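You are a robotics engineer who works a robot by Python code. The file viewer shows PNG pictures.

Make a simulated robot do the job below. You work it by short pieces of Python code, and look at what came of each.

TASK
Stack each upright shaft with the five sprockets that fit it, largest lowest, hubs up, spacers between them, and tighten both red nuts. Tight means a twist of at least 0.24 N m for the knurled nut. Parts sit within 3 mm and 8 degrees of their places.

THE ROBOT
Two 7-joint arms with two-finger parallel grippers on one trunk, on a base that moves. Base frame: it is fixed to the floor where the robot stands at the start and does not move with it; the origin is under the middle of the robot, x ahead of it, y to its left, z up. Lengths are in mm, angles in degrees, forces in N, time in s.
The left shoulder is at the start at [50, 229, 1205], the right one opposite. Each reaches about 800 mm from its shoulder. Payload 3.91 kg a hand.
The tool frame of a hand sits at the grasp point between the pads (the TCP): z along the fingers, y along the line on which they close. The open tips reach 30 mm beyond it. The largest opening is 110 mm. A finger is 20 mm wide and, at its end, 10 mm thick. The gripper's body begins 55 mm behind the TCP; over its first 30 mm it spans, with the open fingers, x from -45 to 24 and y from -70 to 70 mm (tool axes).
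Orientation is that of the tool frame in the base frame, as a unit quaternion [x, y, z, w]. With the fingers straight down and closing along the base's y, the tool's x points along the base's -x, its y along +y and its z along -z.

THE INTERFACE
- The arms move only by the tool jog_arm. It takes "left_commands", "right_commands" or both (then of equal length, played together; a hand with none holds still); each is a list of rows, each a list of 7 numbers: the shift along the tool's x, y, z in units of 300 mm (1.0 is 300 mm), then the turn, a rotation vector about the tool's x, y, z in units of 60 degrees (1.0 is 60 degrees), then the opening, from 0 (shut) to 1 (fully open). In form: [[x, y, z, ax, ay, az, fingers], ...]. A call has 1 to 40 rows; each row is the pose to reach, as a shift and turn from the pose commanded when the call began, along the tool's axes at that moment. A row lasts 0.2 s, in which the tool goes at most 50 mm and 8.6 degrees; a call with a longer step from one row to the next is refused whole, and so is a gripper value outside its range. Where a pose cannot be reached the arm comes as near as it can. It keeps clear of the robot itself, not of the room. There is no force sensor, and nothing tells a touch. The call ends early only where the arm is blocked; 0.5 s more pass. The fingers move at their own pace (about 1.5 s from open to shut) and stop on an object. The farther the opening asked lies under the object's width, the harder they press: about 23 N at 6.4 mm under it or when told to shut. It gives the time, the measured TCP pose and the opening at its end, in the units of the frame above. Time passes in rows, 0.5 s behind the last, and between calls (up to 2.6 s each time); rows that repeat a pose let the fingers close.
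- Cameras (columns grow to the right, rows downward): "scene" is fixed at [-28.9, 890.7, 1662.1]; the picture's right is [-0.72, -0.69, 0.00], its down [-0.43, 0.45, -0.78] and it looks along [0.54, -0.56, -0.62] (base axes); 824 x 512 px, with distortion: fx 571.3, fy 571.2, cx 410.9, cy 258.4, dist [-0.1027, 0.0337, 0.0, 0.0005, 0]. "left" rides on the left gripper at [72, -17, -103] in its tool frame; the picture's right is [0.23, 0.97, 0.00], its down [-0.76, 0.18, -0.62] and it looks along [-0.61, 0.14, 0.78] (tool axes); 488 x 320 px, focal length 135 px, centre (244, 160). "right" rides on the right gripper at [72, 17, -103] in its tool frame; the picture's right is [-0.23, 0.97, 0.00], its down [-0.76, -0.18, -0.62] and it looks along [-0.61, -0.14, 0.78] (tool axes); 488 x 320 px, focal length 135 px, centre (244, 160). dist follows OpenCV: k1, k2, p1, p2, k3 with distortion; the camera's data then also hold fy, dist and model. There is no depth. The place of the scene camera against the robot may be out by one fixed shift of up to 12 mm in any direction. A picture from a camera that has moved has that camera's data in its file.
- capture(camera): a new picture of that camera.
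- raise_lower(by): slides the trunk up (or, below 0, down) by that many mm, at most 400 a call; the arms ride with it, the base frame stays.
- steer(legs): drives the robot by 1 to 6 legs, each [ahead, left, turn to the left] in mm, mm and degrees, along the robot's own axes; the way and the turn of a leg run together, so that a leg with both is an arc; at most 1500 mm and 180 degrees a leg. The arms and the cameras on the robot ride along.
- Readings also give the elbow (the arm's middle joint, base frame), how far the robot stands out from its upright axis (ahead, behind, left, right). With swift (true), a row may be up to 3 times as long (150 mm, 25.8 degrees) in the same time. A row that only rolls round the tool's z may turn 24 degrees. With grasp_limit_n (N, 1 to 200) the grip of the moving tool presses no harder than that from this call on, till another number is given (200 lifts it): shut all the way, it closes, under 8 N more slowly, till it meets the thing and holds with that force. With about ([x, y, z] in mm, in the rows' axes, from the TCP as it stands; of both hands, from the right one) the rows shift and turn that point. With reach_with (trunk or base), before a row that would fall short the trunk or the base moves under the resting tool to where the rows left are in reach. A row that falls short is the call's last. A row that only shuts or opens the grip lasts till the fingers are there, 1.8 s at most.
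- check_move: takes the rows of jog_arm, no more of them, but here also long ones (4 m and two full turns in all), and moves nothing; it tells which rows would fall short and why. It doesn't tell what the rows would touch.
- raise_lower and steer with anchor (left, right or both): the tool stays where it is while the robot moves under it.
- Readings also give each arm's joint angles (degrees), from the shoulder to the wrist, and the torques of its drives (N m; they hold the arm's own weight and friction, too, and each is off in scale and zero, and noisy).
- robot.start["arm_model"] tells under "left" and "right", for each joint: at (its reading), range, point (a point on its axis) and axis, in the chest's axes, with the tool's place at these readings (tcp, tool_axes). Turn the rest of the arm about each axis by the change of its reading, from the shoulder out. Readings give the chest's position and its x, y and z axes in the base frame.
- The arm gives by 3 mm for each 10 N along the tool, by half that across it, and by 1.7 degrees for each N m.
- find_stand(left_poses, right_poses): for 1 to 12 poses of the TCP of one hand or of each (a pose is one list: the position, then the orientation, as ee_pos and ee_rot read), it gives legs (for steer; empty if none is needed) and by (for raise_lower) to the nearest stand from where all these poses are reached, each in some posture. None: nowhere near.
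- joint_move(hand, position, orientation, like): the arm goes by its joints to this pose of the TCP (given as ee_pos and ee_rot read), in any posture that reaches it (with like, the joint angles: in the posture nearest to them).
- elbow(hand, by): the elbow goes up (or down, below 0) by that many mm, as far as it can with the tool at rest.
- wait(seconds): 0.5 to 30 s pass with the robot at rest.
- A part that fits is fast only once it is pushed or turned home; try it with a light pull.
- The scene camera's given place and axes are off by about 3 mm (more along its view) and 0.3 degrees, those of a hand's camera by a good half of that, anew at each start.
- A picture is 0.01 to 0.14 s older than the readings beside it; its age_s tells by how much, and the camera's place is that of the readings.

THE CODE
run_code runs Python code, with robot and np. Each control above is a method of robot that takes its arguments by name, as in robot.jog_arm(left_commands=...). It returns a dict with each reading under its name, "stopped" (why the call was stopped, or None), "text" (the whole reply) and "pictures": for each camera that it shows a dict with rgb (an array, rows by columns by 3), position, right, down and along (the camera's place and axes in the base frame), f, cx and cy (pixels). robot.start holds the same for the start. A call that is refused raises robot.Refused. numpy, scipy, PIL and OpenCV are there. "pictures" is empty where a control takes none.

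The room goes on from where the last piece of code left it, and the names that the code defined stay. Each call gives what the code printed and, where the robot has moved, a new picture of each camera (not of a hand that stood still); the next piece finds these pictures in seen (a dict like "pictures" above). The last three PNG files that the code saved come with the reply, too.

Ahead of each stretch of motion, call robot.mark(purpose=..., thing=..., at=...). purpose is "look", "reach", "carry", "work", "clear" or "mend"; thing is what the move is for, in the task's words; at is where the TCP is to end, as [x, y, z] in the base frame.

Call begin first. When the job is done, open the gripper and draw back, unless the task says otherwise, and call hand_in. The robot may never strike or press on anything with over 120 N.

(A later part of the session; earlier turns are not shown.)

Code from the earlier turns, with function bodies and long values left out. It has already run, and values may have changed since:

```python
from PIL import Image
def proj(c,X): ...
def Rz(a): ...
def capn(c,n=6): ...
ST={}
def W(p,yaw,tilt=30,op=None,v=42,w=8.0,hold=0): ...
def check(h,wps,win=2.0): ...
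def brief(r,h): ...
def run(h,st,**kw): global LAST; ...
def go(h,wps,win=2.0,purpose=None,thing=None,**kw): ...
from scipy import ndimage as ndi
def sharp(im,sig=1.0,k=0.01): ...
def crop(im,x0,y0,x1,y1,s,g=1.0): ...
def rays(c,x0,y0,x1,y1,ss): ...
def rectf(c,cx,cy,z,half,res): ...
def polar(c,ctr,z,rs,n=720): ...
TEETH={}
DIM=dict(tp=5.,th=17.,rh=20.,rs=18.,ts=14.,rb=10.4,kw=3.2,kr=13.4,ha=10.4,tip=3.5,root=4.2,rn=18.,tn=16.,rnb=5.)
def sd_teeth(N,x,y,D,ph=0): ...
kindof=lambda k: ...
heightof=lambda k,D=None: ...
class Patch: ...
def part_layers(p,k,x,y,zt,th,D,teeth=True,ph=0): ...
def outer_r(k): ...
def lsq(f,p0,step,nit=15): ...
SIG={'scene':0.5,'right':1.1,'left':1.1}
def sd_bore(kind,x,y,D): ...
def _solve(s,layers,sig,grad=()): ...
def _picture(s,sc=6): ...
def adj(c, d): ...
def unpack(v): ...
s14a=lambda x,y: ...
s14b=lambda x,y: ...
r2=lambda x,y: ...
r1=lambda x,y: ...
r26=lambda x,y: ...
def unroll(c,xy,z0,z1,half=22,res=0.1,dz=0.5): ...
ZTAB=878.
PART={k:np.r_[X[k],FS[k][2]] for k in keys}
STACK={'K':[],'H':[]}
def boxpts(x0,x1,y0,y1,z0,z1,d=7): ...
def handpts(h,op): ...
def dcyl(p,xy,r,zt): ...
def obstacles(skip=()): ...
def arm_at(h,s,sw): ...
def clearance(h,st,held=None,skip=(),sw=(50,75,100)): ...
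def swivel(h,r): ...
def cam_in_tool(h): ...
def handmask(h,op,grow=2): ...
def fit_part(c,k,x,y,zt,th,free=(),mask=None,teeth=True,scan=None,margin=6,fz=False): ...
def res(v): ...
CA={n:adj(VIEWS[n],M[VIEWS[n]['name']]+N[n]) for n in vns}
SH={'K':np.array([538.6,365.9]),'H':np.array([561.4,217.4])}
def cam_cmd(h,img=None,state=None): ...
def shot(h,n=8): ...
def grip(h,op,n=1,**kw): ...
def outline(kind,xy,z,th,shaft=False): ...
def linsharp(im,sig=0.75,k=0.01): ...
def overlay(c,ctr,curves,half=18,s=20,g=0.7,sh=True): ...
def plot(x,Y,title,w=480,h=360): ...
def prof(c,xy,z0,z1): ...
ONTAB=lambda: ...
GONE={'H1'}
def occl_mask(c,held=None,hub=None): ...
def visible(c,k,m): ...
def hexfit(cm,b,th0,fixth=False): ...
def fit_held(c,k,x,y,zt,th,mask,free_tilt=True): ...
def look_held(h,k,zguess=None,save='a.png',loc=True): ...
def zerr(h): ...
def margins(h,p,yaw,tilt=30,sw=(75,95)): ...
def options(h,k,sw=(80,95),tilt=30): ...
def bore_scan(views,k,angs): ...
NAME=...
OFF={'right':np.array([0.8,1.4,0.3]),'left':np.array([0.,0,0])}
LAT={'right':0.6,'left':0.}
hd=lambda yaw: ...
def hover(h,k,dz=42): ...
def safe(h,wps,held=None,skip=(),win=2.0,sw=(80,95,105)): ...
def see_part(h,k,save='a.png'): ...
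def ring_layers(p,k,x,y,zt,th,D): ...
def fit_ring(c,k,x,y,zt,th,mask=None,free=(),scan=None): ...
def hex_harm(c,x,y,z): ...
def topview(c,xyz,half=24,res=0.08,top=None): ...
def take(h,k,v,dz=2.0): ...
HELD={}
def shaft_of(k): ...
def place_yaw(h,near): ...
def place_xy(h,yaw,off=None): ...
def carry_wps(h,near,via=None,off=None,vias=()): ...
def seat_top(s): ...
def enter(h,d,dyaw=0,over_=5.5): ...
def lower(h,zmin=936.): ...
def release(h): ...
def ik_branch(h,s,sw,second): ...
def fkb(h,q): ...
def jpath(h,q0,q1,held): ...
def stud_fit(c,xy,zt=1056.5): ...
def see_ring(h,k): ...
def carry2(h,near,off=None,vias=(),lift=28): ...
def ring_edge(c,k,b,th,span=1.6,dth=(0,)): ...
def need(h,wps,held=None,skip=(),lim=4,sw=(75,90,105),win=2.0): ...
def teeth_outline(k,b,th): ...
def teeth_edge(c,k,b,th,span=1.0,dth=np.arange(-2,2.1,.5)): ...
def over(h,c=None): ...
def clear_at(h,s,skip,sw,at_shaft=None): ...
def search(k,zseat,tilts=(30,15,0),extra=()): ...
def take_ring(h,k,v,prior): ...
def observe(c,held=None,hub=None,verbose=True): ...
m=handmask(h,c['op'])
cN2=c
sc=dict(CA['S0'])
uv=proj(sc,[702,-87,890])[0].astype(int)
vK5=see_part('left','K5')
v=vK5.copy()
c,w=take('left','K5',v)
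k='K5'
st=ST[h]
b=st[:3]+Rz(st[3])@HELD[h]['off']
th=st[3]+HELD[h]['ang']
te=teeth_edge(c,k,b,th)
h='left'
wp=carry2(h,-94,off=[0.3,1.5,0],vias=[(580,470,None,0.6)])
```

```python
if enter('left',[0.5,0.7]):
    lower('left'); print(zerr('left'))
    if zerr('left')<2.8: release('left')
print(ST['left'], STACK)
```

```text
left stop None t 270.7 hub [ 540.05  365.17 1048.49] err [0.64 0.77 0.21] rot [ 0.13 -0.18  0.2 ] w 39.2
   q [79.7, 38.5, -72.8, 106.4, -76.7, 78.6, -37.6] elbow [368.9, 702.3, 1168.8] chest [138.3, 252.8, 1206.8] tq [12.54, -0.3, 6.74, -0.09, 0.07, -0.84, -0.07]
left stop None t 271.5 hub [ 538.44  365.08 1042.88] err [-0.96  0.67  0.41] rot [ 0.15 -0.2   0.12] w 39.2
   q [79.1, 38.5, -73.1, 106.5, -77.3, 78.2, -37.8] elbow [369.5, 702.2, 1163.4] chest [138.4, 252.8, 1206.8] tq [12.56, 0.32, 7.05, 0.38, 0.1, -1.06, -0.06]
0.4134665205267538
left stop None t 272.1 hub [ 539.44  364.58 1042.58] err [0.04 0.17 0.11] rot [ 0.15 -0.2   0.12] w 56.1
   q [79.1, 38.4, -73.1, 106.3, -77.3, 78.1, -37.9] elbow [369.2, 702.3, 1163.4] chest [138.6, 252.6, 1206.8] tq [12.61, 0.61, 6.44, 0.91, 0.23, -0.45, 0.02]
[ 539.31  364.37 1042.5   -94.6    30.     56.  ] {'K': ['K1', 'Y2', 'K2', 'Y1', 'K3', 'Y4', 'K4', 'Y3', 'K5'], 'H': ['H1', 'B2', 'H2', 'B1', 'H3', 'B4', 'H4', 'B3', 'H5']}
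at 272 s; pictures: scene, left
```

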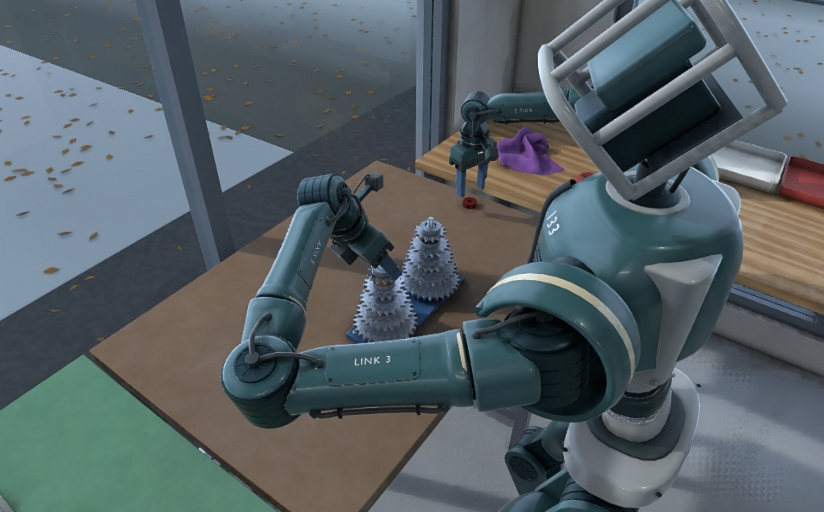

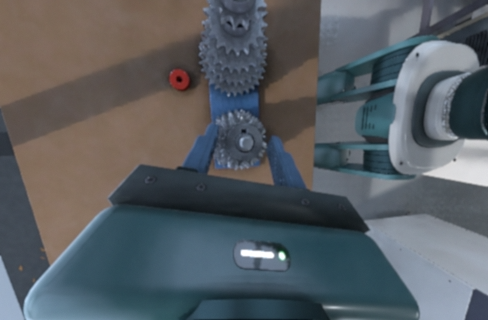

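```python
h='left'; s=ST[h]
wp=[W(s[:3]-30*hd(s[3])+[0,0,25],s[3],30,v=25),W([570,560,1080],-95,52)]
need(h,wp,skip=('K5',),sw=(75,88))
go(h,wp,purpose='clear',thing=NAME['K5'])
h='right'
DIM['tn']=15.0; PART['N2'][2]=895.4; PART['N1'][2]=895.4
c=shot(h,10); m=handmask(h,c['op'])
v,rms,p=fit_ring(c,'N2',700.8,-88.4,PART['N2'][2]-0.3,0,m); print(v,rms)
vN=v
```

```text
8 rows; near: {} every row is in reach
left stop None t 274.1 hub [ 572.85  560.3  1083.38] err [2.86 0.31 3.37] rot [-0.04  0.12  0.07] w 56.1
   q [70.8, 55.1, -59.2, 79.1, -51.9, 93.5, -77.1] elbow [290.0, 756.8, 1152.8] chest [138.7, 252.6, 1206.8] tq [12.87, 2.1, 5.94, 1.5, 0.58, -0.14, 0.04]
[700.28 -88.3   -0.   895.1 ] 3.009332532407791
at 274 s; pictures: scene, left
```

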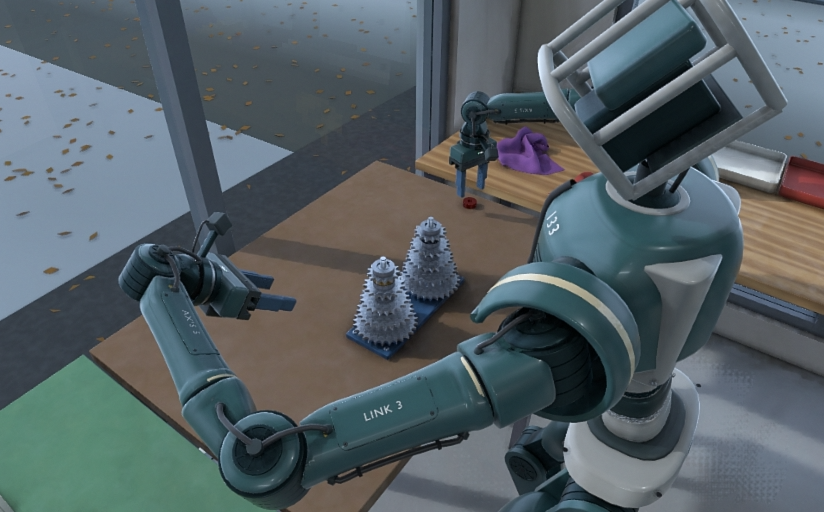

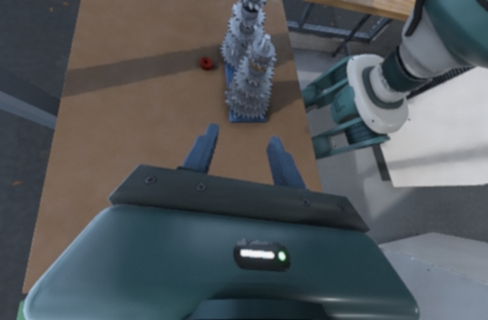

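```python
REF=dict(CA['S0']); REF['rgb']=capn('scene',24)['rgb']
REFL=shot('left',16)
def zoom(c,p,half=22,s=14,g=0.8):
    uv=proj(c,p)[0].astype(int); im=np.clip(c['rgb'][max(0,uv[1]-half):uv[1]+half,uv[0]-half:uv[0]+half],0,255)
    return np.array(Image.fromarray((255*(im/255.)**g).astype(np.uint8)).resize((im.shape[1]*s,im.shape[0]*s),Image.BICUBIC))
Image.fromarray(np.hstack([zoom(REF,np.r_[SH['K'],1040]),zoom(REF,np.r_[SH['H'],1040])])).save('c.png')
h='right'; yaw=ST[h][3]
p=np.r_[vN[:2],PART['N2'][2]-OFF[h][2]-2.0]-LAT[h]*hd(yaw+90)
go(h,[W(p+[0,0,14],yaw,0,v=22),W(p,yaw,0,v=10)],win=1.5,purpose='reach',thing='red nut')
c=shot(h,10); m=handmask(h,c['op']); v,rms,_=fit_ring(c,'N2',vN[0],vN[1],p[2]+2,0,m); print('before grip',v,rms,Rz(-yaw)[:2,:2]@(v[:2]-p[:2]))
v2,rms,_=fit_ring(c,'N2',vN[0],vN[1],p[2]+2,0,m,free=('rn','rnb','tn')); print(v2,rms)
Image.fromarray(overlay(c,[v[0],v[1],v[3]],[(outline(17,v[:2],v[3],0),(255,255,0)),(outline(6.1,v[:2],v[3],0),(0,255,0))],half=24,s=12,sh=False,g=0.7)).save('a.png')
```

```text
right stop None t 275.5 hub [699.36 -89.2  893.2 ] err [-0.99 -1.49  0.1 ] rot [ 0.01  0.11 -0.21] w 53.7
   q [82.9, 61.2, -98.8, 77.3, -90.0, 74.8, -144.0] elbow [430.0, -193.0, 1183.5] chest [138.6, 252.6, 1206.8] tq [11.33, 0.49, 5.71, 0.6, 0.04, 0.06, -0.02]
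before grip [700.99 -87.95   0.   895.1 ] 3.2711982908951036 [-0.63  0.13]
[701.05 -87.99  -0.   895.1   17.14   6.14  16.45] 3.216823904465923
at 276 s; pictures: scene, right, c.png, a.png
```

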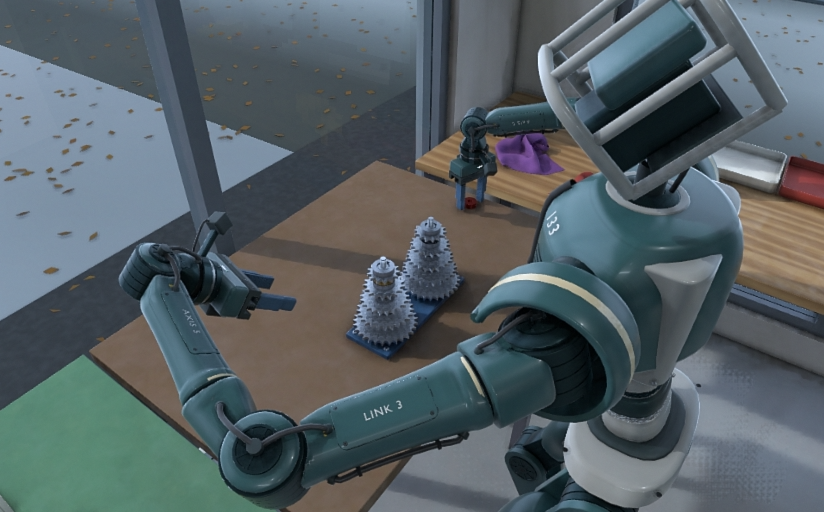

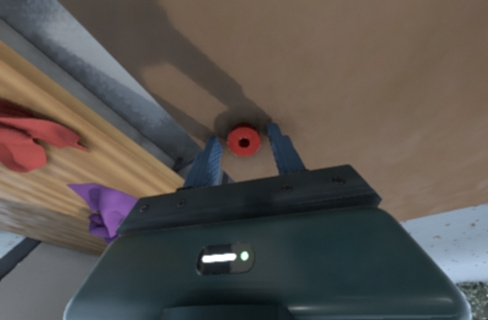

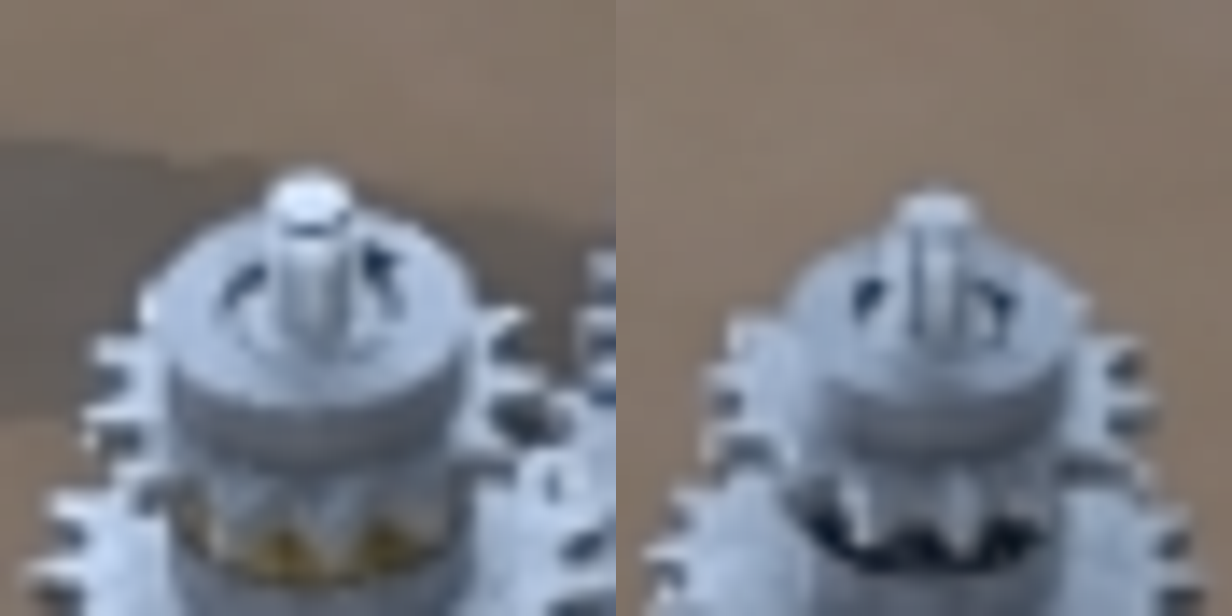

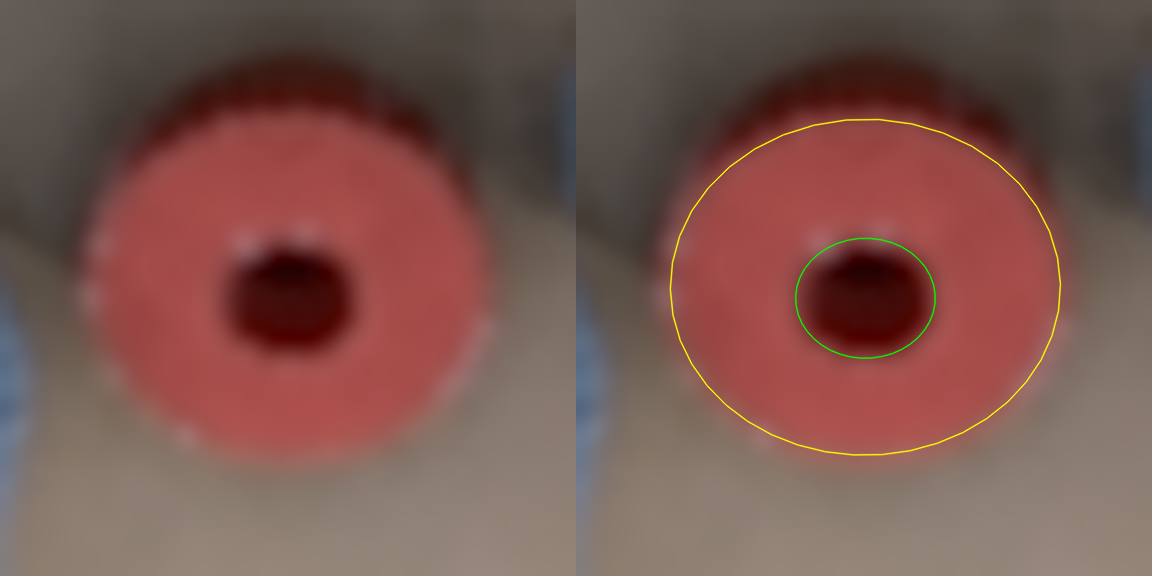

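```python
grip(h,24); GONE.add('N2')
DIM['tn']=16.0; PART['N2'][2]=896.4; PART['N1'][2]=896.4
c=shot(h,12); m=handmask(h,c['op']+1); v,rms,_=fit_ring(c,'N2',v[0],v[1],p[2]+3,0,m); print('in hand',v,rms,Rz(-yaw)[:2,:2]@(v[:2]-p[:2]))
v2,rms,_=fit_ring(c,'N2',v[0],v[1],p[2]+3,0,m,free=('rn','rnb','tn')); print(v2,rms)
HELD[h]=dict(k='N2',off=Rz(-yaw)@np.r_[v[:2]-p[:2],3.0],ang=0.); print(HELD)
CN2=c
Image.fromarray(overlay(c,[v[0],v[1],v[3]],[(outline(17,v[:2],v[3],0),(255,255,0)),(outline(6.1,v[:2],v[3],0),(0,255,0))],half=24,s=12,sh=False,g=0.7)).save('a.png')
print(TEETH)
```

```text
right stop None t 276.3 hub [699.15 -87.74 892.5 ] err [-1.19  0.01 -0.6 ] rot [-0.1   0.12 -0.21] w 34.6
   q [82.9, 61.3, -98.9, 77.6, -90.0, 74.7, -143.8] elbow [430.1, -197.0, 1184.4] chest [138.6, 252.6, 1206.8] tq [11.68, 1.29, 5.79, 0.68, 0.06, 0.1, 0.0]
in hand [701.31 -88.49  -0.   896.1 ] 2.8992789134754604 [-1.05  0.61]
[701.3  -88.49   0.   896.1   17.05   6.2   13.63] 2.8796443457711254
{'right': {'k': 'N2', 'off': array([-1.05,  0.61,  3.  ]), 'ang': 0.0}}
{'K1': 29, 'K2': 25, 'K3': 21, 'K4': 17, 'K5': 13, 'H1': 30, 'H2': 26, 'H3': 22, 'H4': 18, 'H5': 14}
at 276 s; pictures: scene, right, a.png
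```

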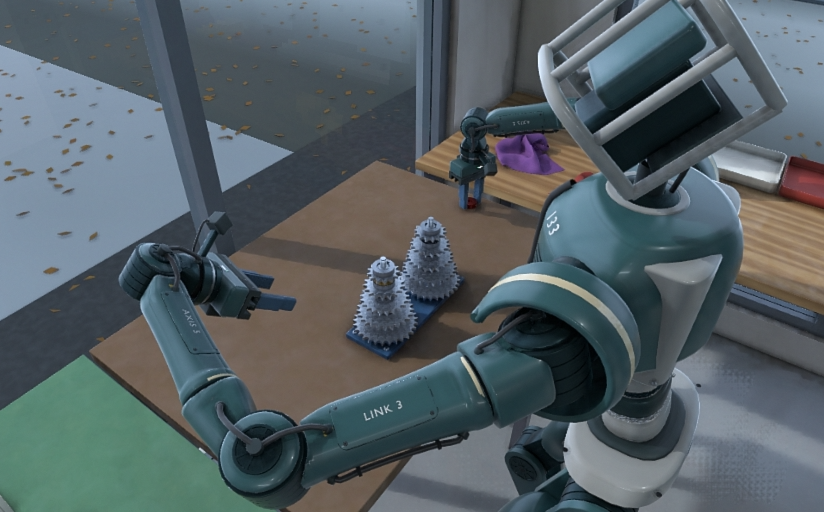

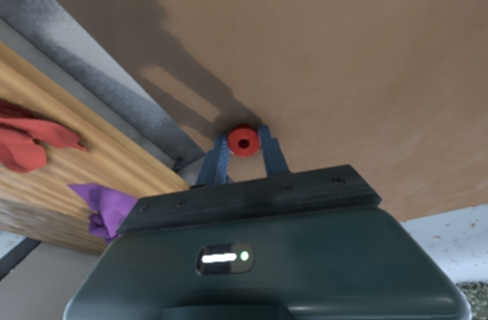

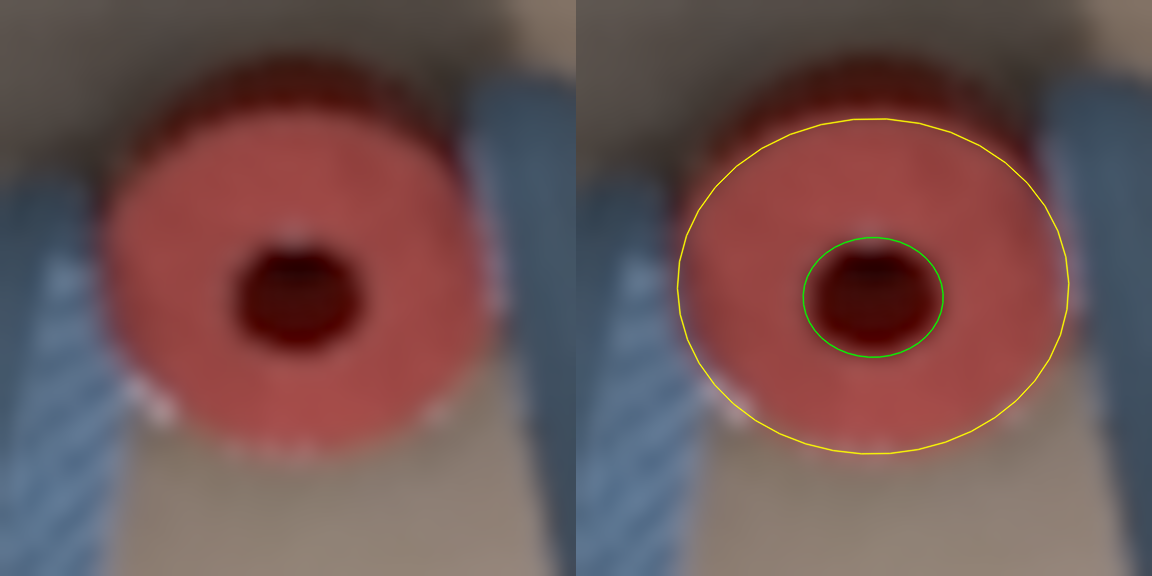

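```python
h='right'; s=ST[h]; yaw=244.
xy=np.r_[SH['H'],0]-np.array([0.5,1.4,0])-Rz(yaw)@HELD[h]['off']*[1,1,0]
wp=[W(s[:3]+[0,0,28],s[3],0,v=20),W([660,10,1035],200,0),W([590,155,1095],230,0),W(xy+[0,0,1090],yaw,0,v=30),W(xy+[0,0,1076],yaw,0,v=12)]
need(h,wp[:-1],'N2',sw=(90,105))
go(h,wp,purpose='carry',thing='red nut')
c=shot(h,16); CH=c
b=ST[h][:3]+Rz(yaw)@HELD[h]['off']; sh=np.r_[SH['H'],1040.5]-OFF[h]
Image.fromarray(overlay(c,sh,[(outline(17,b[:2],b[2],0),(255,255,0)),(outline(20,b[:2],1040.2,0),(0,255,0)),(outline(outer_r('H5'),b[:2],1028.2,0),(0,255,255))],half=36,s=10,sh=False,g=0.7)).save('a.png')
sc=dict(CA['S0']); sc['rgb']=capn('scene',16)['rgb']
Image.fromarray(zoom(sc,np.r_[SH['H'],1055],30,14)).save('b.png')
```

```text
14 rows; near: {('part', 'studH'): (18, 12)} every row is in reach
right stop None t 279.6 hub [ 560.39  216.99 1076.5 ] err [0.11 1.58 0.5 ] rot [0.26 0.02 0.01] w 34.6
   q [100.5, 34.6, -87.1, 108.7, -78.9, 95.3, -159.8] elbow [509.9, -80.0, 1254.7] chest [138.8, 253.7, 1206.1] tq [12.1, -0.03, 5.96, -0.1, 0.02, 0.08, 0.04]
at 280 s; pictures: scene, right, a.png, b.png
```

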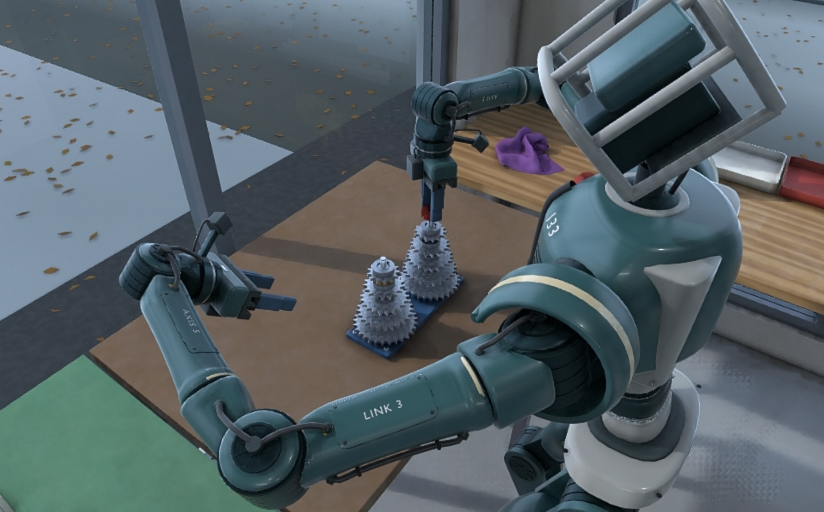

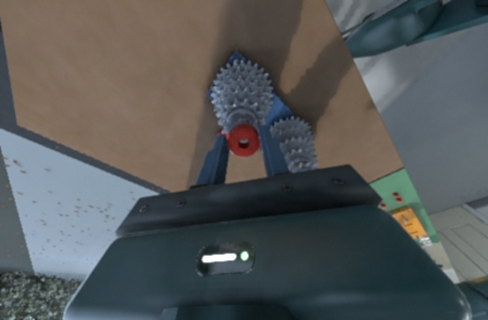

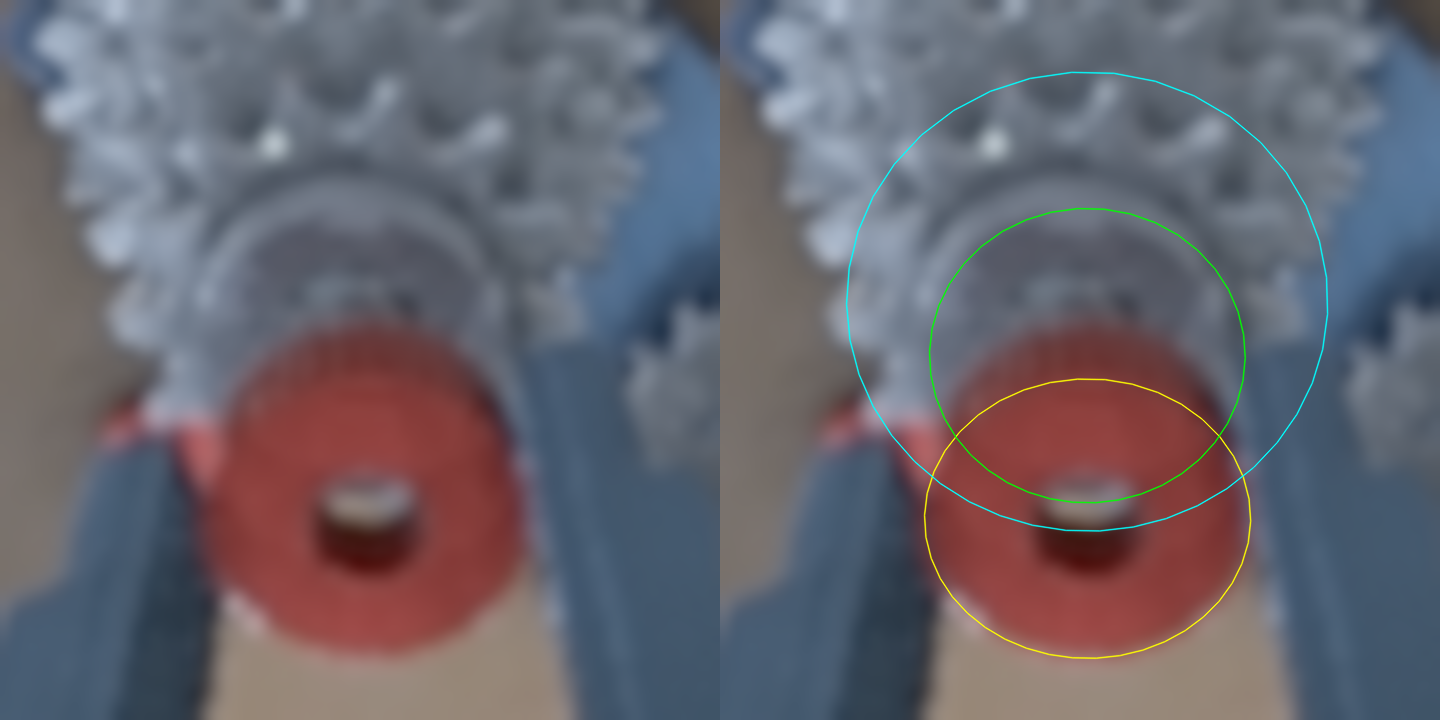

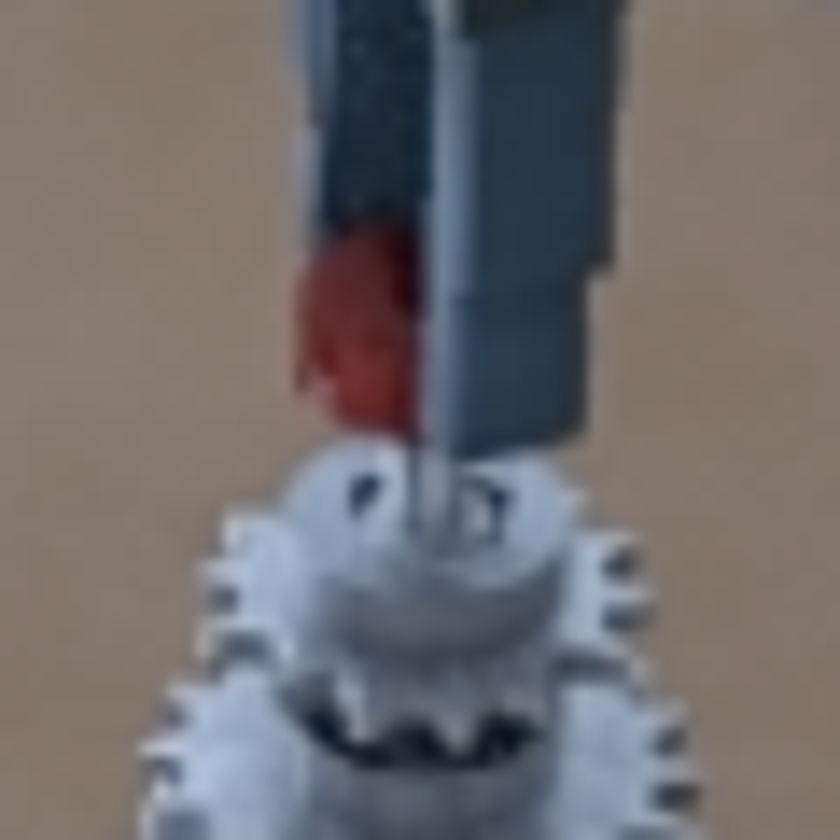

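```python
def redmask(c):
    im=c['rgb'].astype(float); r=(im[...,0]>1.35*im[...,1])&(im[...,0]>1.3*im[...,2])
    return ~ndi.binary_dilation(r,iterations=2)
def top_fit(c,k,xy,ztop,span=3.0,ths=None):
    g=np.log(np.maximum(linsharp(c['rgb'],SIG[c['name']],0.03),5)).astype(np.float32); m=(handmask(c['name'],c['op']+1,1)*redmask(c)).astype(np.float32)
    def samp(P,z):
        uv=proj(c,np.c_[P,np.broadcast_to(z,len(P))])-0.5; co=[uv[:,1],uv[:,0]]
        return np.stack([ndi.map_coordinates(g[...,j],co,order=1) for j in range(3)],1),ndi.map_coordinates(m,co,order=1)
    q=teeth_outline(k,[0,0,0],0)[:,:2]; P_=[];N_=[]
    for i in range(0,len(q)-1,2):
        d=q[i+1]-q[i]; n=np.array([d[1],-d[0]])/np.linalg.norm(d)
        for t in (0.3,0.5,0.7): P_.append(q[i]+t*d); N_.append(n)
    P_,N_=np.array(P_),np.array(N_)
    a=np.linspace(0,2*np.pi,90,endpoint=False); u=np.c_[np.cos(a),np.sin(a)]; nad=c['position'][:2]-xy; nad/=np.linalg.norm(nad)
    ds=np.arange(-span,span+.01,.25); ths=np.arange(0,360/TEETH[k],1.5) if ths is None else ths
    def sc_(o,P,N,z,e):
        A,m1=samp(o+P+e*N,z); B,m2=samp(o+P-e*N,z); w=m1*m2; return np.sum(w*np.sqrt(np.linalg.norm(A-B,axis=1)))/max(w.sum(),1)
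    T=np.array([[[sc_(xy+[dx,dy],P_@Rz(t)[:2,:2].T,N_@Rz(t)[:2,:2].T,ztop-12,.7) for t in ths] for dy in ds] for dx in ds])
    Ht=np.array([[sc_(xy+[dx,dy],u*20,u,ztop,.7) for dy in ds] for dx in ds])
    un=u[u@nad>0.1]; Hb=np.array([[sc_(xy+[dx,dy],un*20,un,ztop-12,.7) for dy in ds] for dx in ds])
    out={}
    for n,S in (('teeth',T.max(2)),('hubtop',Ht),('hubfoot',Hb),('all',T.max(2)+0.5*(Ht+Hb))):
        i,j=np.unravel_index(S.argmax(),S.shape); out[n]=np.r_[xy+[ds[i],ds[j]],ths[T[i,j].argmax()]]; print(n,[ds[i],ds[j]],out[n][2],round(S.max(),3))
    return out
m=handmask(h,CH['op']+1); vn,rms,_=fit_ring(CH,'N2',b[0],b[1],b[2],0,m); print('nut',vn,vn[:2]-b[:2],rms)
o=top_fit(CH,'H5',b[:2].copy(),1040.0); t=o['all']
Image.fromarray(overlay(CH,sh,[(outline(17,vn[:2],b[2],0),(255,255,0)),(outline(20,t[:2],1040.0,0),(0,255,0)),(outline(20,t[:2],1028.0,0),(0,160,0)),(teeth_outline('H5',np.r_[t[:2],1040.],t[2]),(0,255,255))],half=36,s=10,sh=False,g=0.7)).save('a.png')
Image.fromarray(overlay(sc,np.r_[SH['H'],1055],[(outline(17.4,SH['H'],1079.5,0),(255,255,0)),(outline(17.4,SH['H'],1063.5,0),(255,255,0)),(outline(20,SH['H'],1040.5,0),(0,255,0))],half=24,s=14,sh=False,g=0.7)).save('b.png')
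```

```text
nut [ 561.56  216.16   -0.   1079.  ] [0.26 0.16] 3.9075269498211087
teeth [np.float64(1.0), np.float64(-2.5)] 15.0 0.59
hubtop [np.float64(-0.25), np.float64(-3.0)] 13.5 0.579
hubfoot [np.float64(2.0), np.float64(-1.5)] 10.5 0.666
all [np.float64(2.75), np.float64(-1.25)] 12.0 1.109
at 280 s; pictures: a.png, b.png
```

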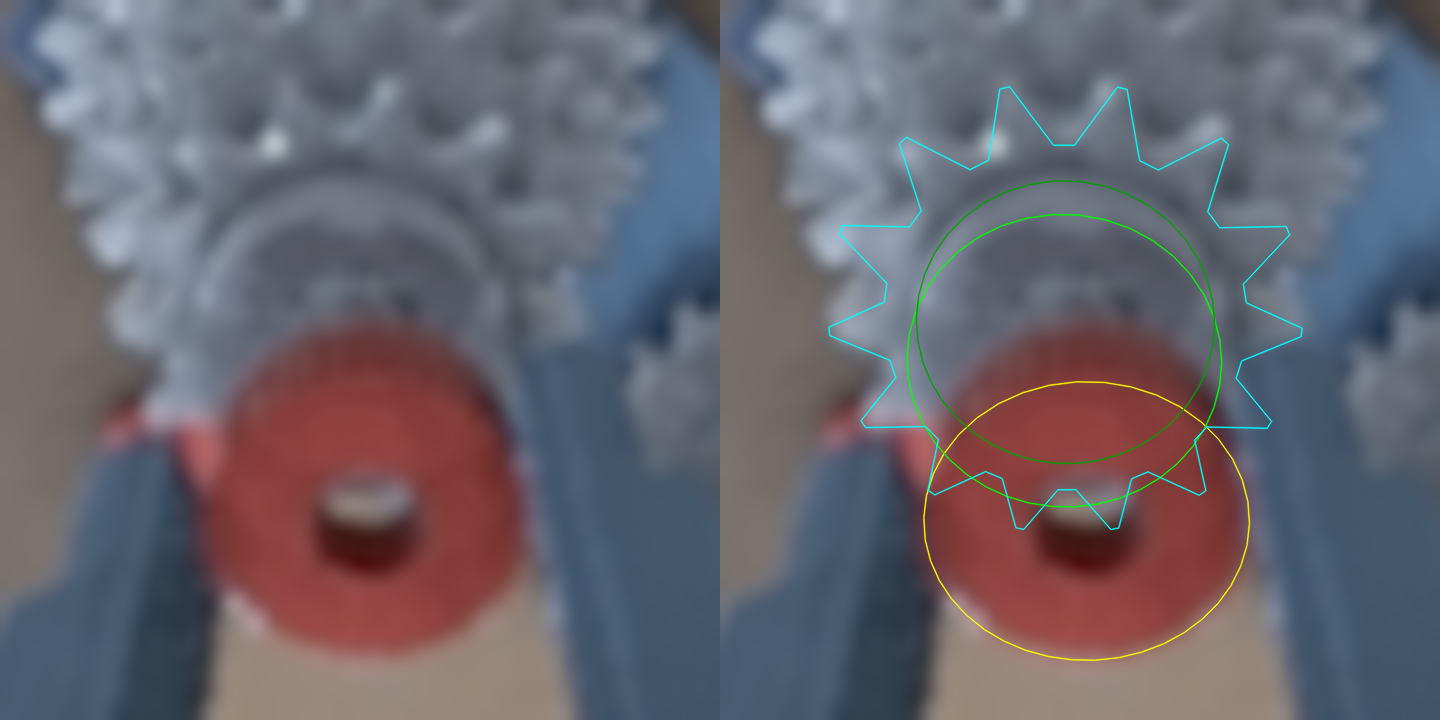

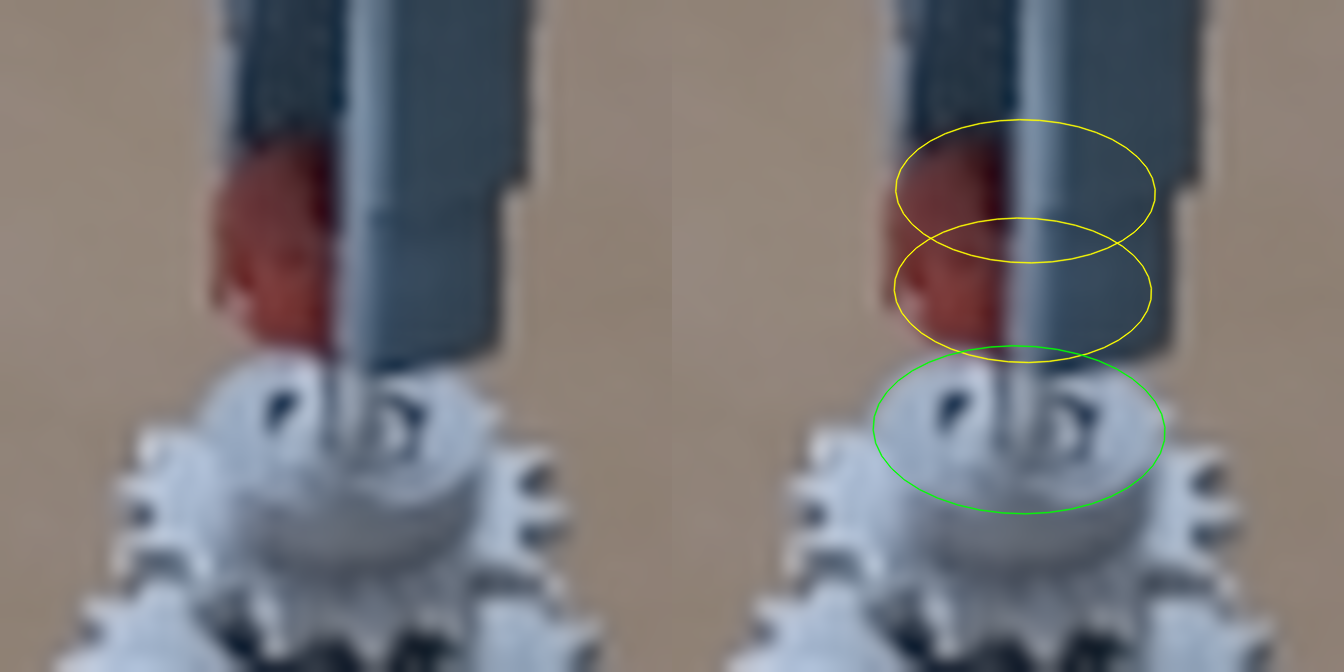

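```python
def red_fit(c,xyz,rn=17.3,tn=14.,mask=None,free=(0,1,2,3,4),half=26):
    # silhouette of a red cylinder, from redness
    uv0=proj(c,xyz)[0].astype(int); ys,xs=np.mgrid[max(0,uv0[1]-half):uv0[1]+half,uv0[0]-half:uv0[0]+half]
    im=c['rgb'][ys,xs].astype(float); red=im[...,0]-(im[...,1]+im[...,2])/2
    return xs,ys,red
for tn in (12,13,14,15,16):
    DIM['tn']=tn; zt=1076-13+tn
    v,rms,_=fit_ring(CH,'N2',b[0],b[1],zt,0,m,free=('rn','rnb')); print(tn,v.round(2),round(rms,3),(Rz(-yaw)[:2,:2]@(v[:2]-ST[h][:2])).round(2))
DIM['tn']=14.
v,rms,_=fit_ring(CH,'N2',b[0],b[1],1077,0,m,free=('rn','rnb','tn')); print(v,rms)
Image.fromarray(overlay(CH,[v[0],v[1],1073],[(outline(v[4],v[:2],1077,0),(255,255,0)),(outline(v[4],v[:2],1063,0),(0,255,0)),(outline(v[5],v[:2],1077,0),(255,255,0)),(outline(v[5],v[:2],1063,0),(0,255,0))],half=24,s=14,sh=False,g=0.7)).save('a.png')
P=v[:2]+[0.1,1.6]+[0.5,0.8]
Image.fromarray(overlay(sc,np.r_[SH['H'],1060],[(outline(17.4,SH['H']-[0.96,-2.37],1077.5,0),(255,255,0)),(outline(17.4,SH['H']-[0.96,-2.37],1063.5,0),(255,255,0)),(outline(20,SH['H'],1040.5,0),(0,255,0))],half=20,s=16,sh=False,g=0.7)).save('b.png')
for rows,kw in (([[0,0,0.0005,0,0,0.39,0.2]],{}),):
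    print(robot.check_move(right_commands=rows)['text'])
```

```text
12 [ 563.06  217.76    0.   1075.     16.8     6.45] 3.547 [-3.4   1.42]
13 [ 562.61  217.26   -0.   1076.     16.78    6.46] 3.509 [-2.75  1.23]
14 [ 562.27  216.91   -0.   1077.     16.83    6.41] 3.546 [-2.3   1.08]
15 [ 561.91  216.52    0.   1078.     16.7     6.31] 3.642 [-1.78  0.93]
16 [ 561.46  215.98   -0.   1079.     16.47    6.24] 3.782 [-1.11  0.76]
[ 562.27  216.89    0.   1077.     16.86    6.36   13.14] 3.5112219480365474
every row is in reach
at 280 s; pictures: scene, a.png, b.png
```

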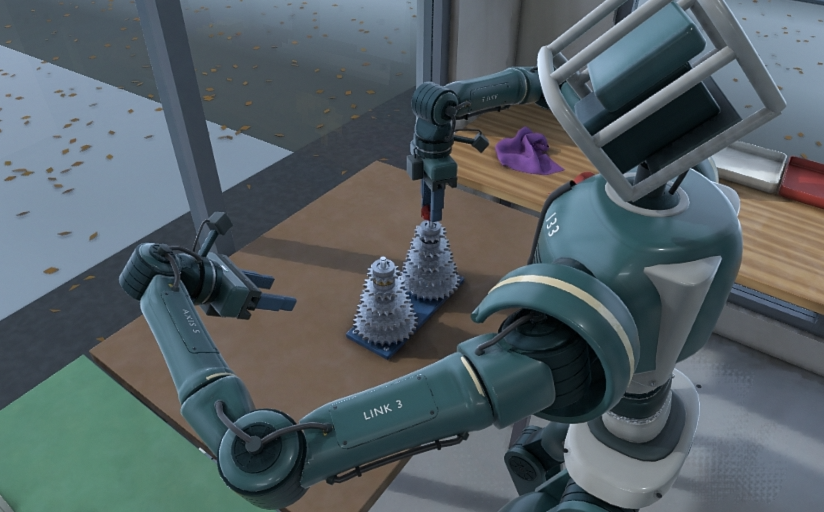

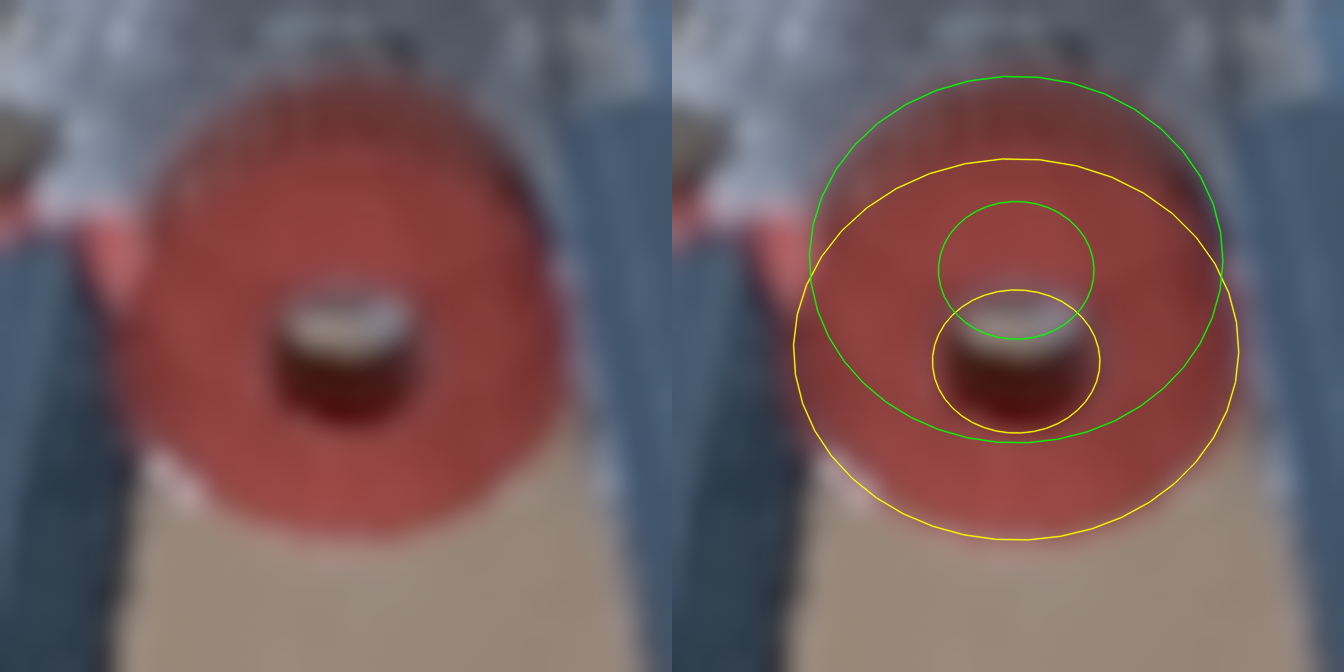

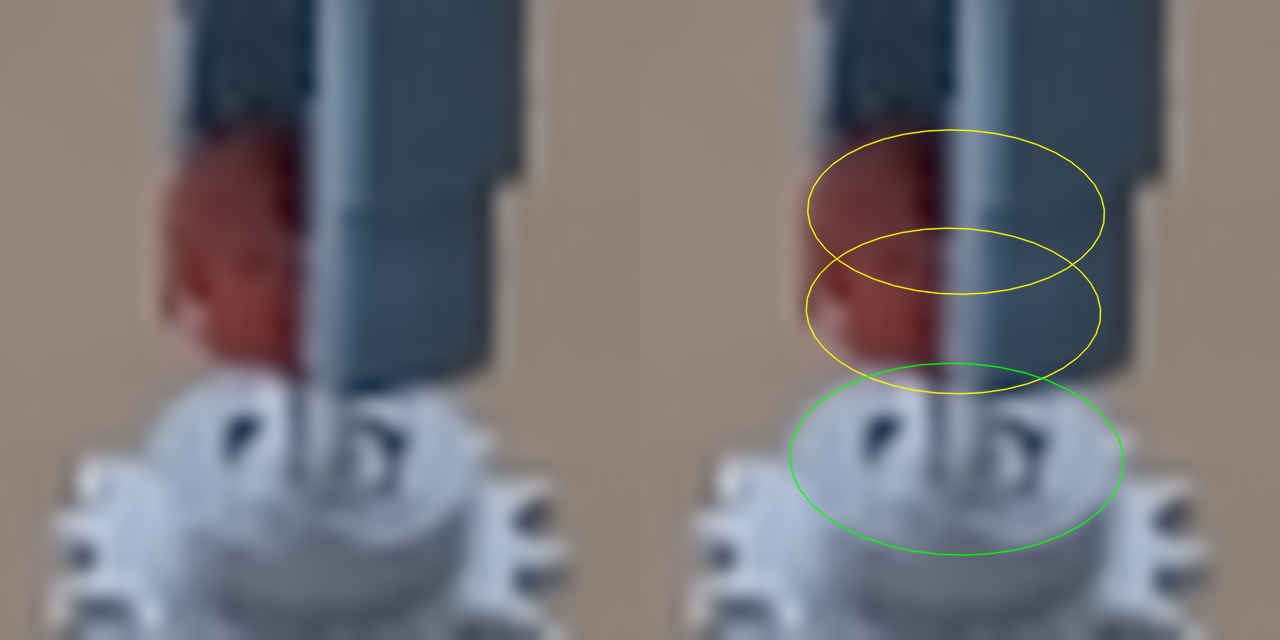

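```python
h='right'; DIM['tn']=13.7
HELD[h]['off']=np.array([-2.3,0.6,0.8])
s=ST[h]; xy=s[:3]*[1,1,0]+[0.65,-2.5,0]
go(h,[W(xy+[0,0,1073],s[3],0,v=3),W(xy+[0,0,1065],s[3],0,v=3)],win=1.0,purpose='carry',thing='red nut')
c=shot(h,12); m=handmask(h,c['op']+1); b=ST[h][:3]+Rz(s[3])@HELD[h]['off']
v,rms,_=fit_ring(c,'N2',b[0],b[1],b[2],0,m); print('nut in hand',(Rz(-s[3])[:2,:2]@(v[:2]-ST[h][:2])).round(2))
Image.fromarray(overlay(c,b+[0,0,-8],[(outline(17,b[:2],b[2],0),(255,255,0)),(outline(6.2,b[:2],b[2],0),(255,255,0)),(outline(20,b[:2],1040.2-zerr(h),0),(0,255,0)),(outline(20,b[:2],1028.2-zerr(h),0),(0,160,0))],half=32,s=11,sh=False,g=0.7)).save('a.png')
sc=dict(CA['S0']); sc['rgb']=capn('scene',16)['rgb']; z=b[2]+zerr(h)
Image.fromarray(overlay(sc,np.r_[SH['H'],1055],[(outline(17.4,SH['H'],z,0),(255,255,0)),(outline(17.4,SH['H'],z-13.7,0),(255,255,0)),(outline(20,SH['H'],1040.5,0),(0,255,0))],half=20,s=16,sh=False,g=0.7)).save('b.png')
```

```text
right stop None t 280.9 hub [ 561.87  214.43 1064.7 ] err [ 0.96  1.48 -0.3 ] rot [0.35 0.08 0.01] w 34.6
   q [99.2, 35.4, -87.8, 109.3, -80.3, 94.3, -160.1] elbow [506.8, -85.8, 1246.8] chest [138.6, 253.9, 1206.1] tq [11.72, 0.74, 5.44, -0.67, -0.24, 0.46, -0.03]
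nut in hand [-2.6  1. ]
at 281 s; pictures: scene, right, a.png, b.png
```

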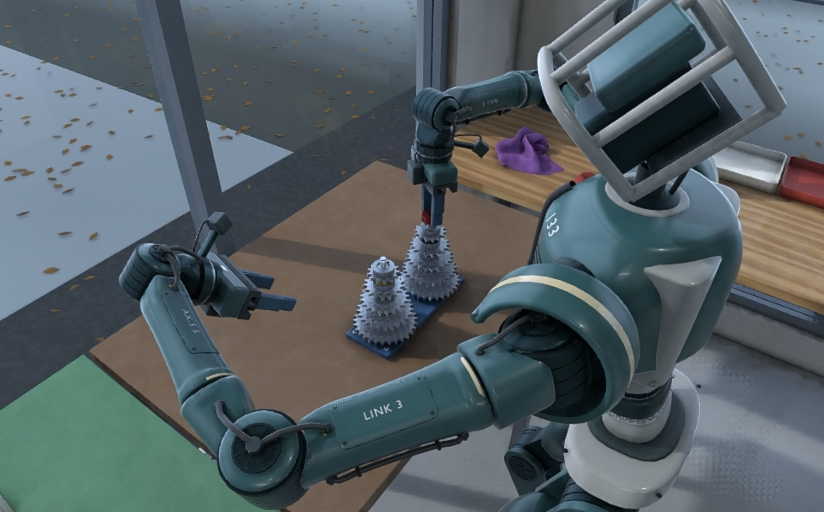

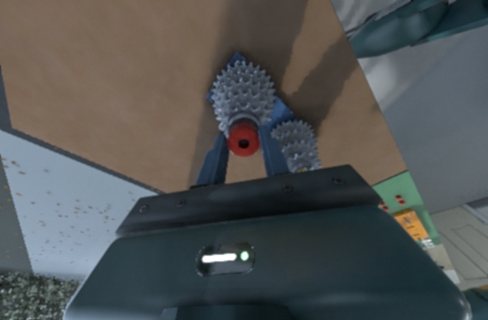

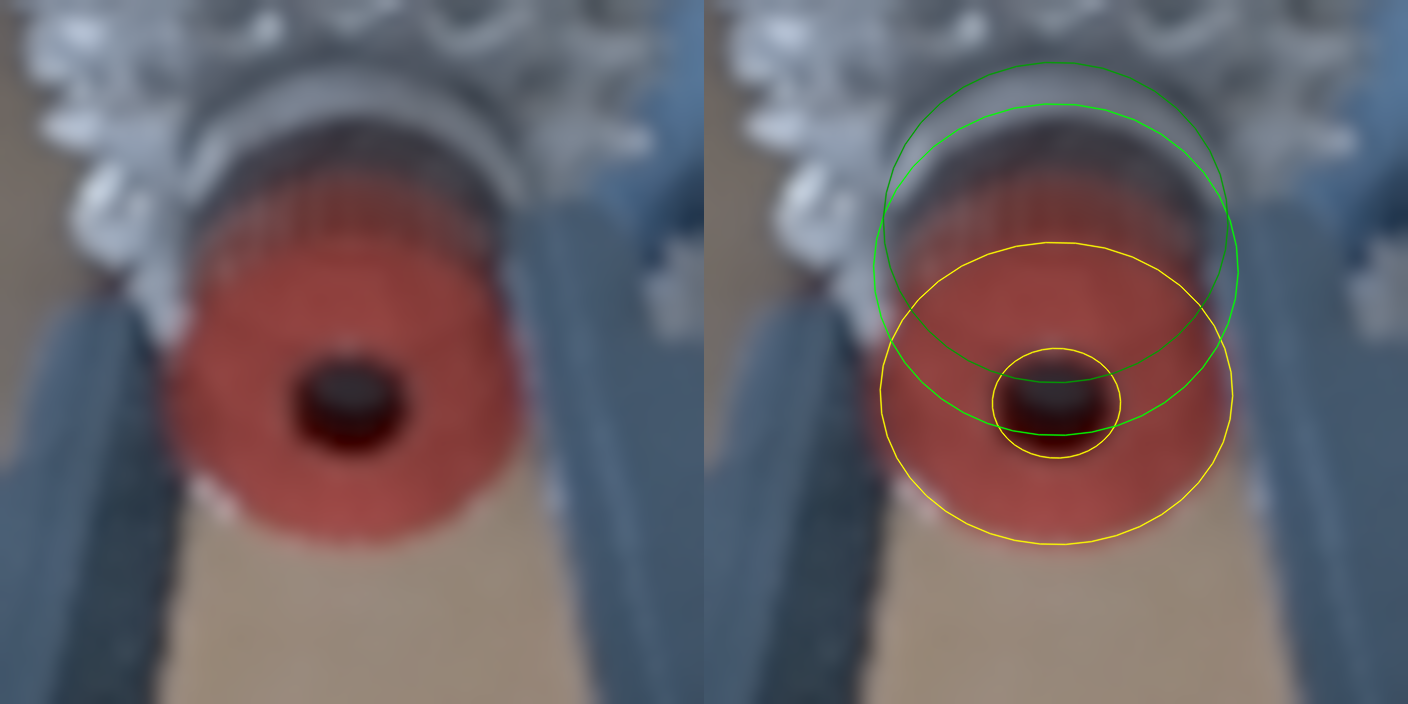

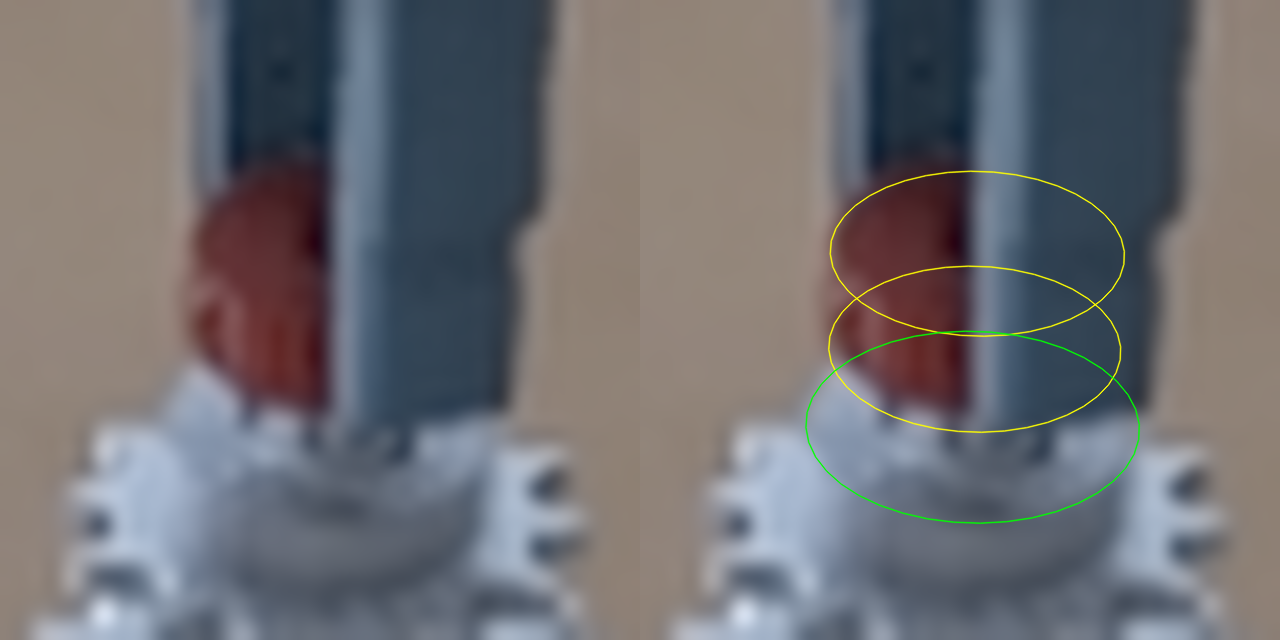

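```python
s=ST[h]; xy=s[:3]*[1,1,0]
go(h,[W(xy+[0,0,1060],s[3],0,v=2.5)],win=1.0,purpose='carry',thing='red nut')
def look_nut(h,S,k,save=True):
    s=ST[h]; c=shot(h,12); m=handmask(h,c['op']+1); b=s[:3]+Rz(s[3])@HELD[h]['off']
    v,rms,_=fit_ring(c,k,b[0],b[1],b[2],0,m); print('nut in hand',(Rz(-s[3])[:2,:2]@(v[:2]-s[:2])).round(2),'zerr',round(zerr(h),2))
    Image.fromarray(overlay(c,b+[0,0,-8],[(outline(17,b[:2],b[2],0),(255,255,0)),(outline(6.2,b[:2],b[2],0),(255,255,0)),(outline(20,b[:2],1040.2-zerr(h),0),(0,255,0)),(outline(20,b[:2],1028.2-zerr(h),0),(0,160,0))],half=32,s=9,sh=False,g=0.7)).save('a.png')
    sc=dict(CA['S0']); sc['rgb']=capn('scene',16)['rgb']; z=b[2]+zerr(h)
    Image.fromarray(overlay(sc,np.r_[SH[S],1050],[(outline(17.4,SH[S],z,0),(255,255,0)),(outline(17.4,SH[S],z-13.7,0),(255,255,0)),(outline(20,SH[S],1040.5,0),(0,255,0))],half=20,s=14,sh=False,g=0.7)).save('b.png')
    return c,sc,v
_=look_nut(h,'H','N2')
```

```text
right stop None t 281.8 hub [ 559.84  214.67 1058.9 ] err [-1.14  1.68 -1.1 ] rot [ 0.47 -0.11  0.01] w 34.6
   q [98.6, 35.6, -88.0, 109.8, -81.0, 93.7, -159.9] elbow [506.6, -81.6, 1246.7] chest [138.8, 253.8, 1205.7] tq [12.6, 0.93, 5.25, -0.48, -0.36, 1.13, 0.02]
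nut in hand [-2.92  1.21] zerr -1.1
at 282 s; pictures: scene, right, a.png, b.png
```

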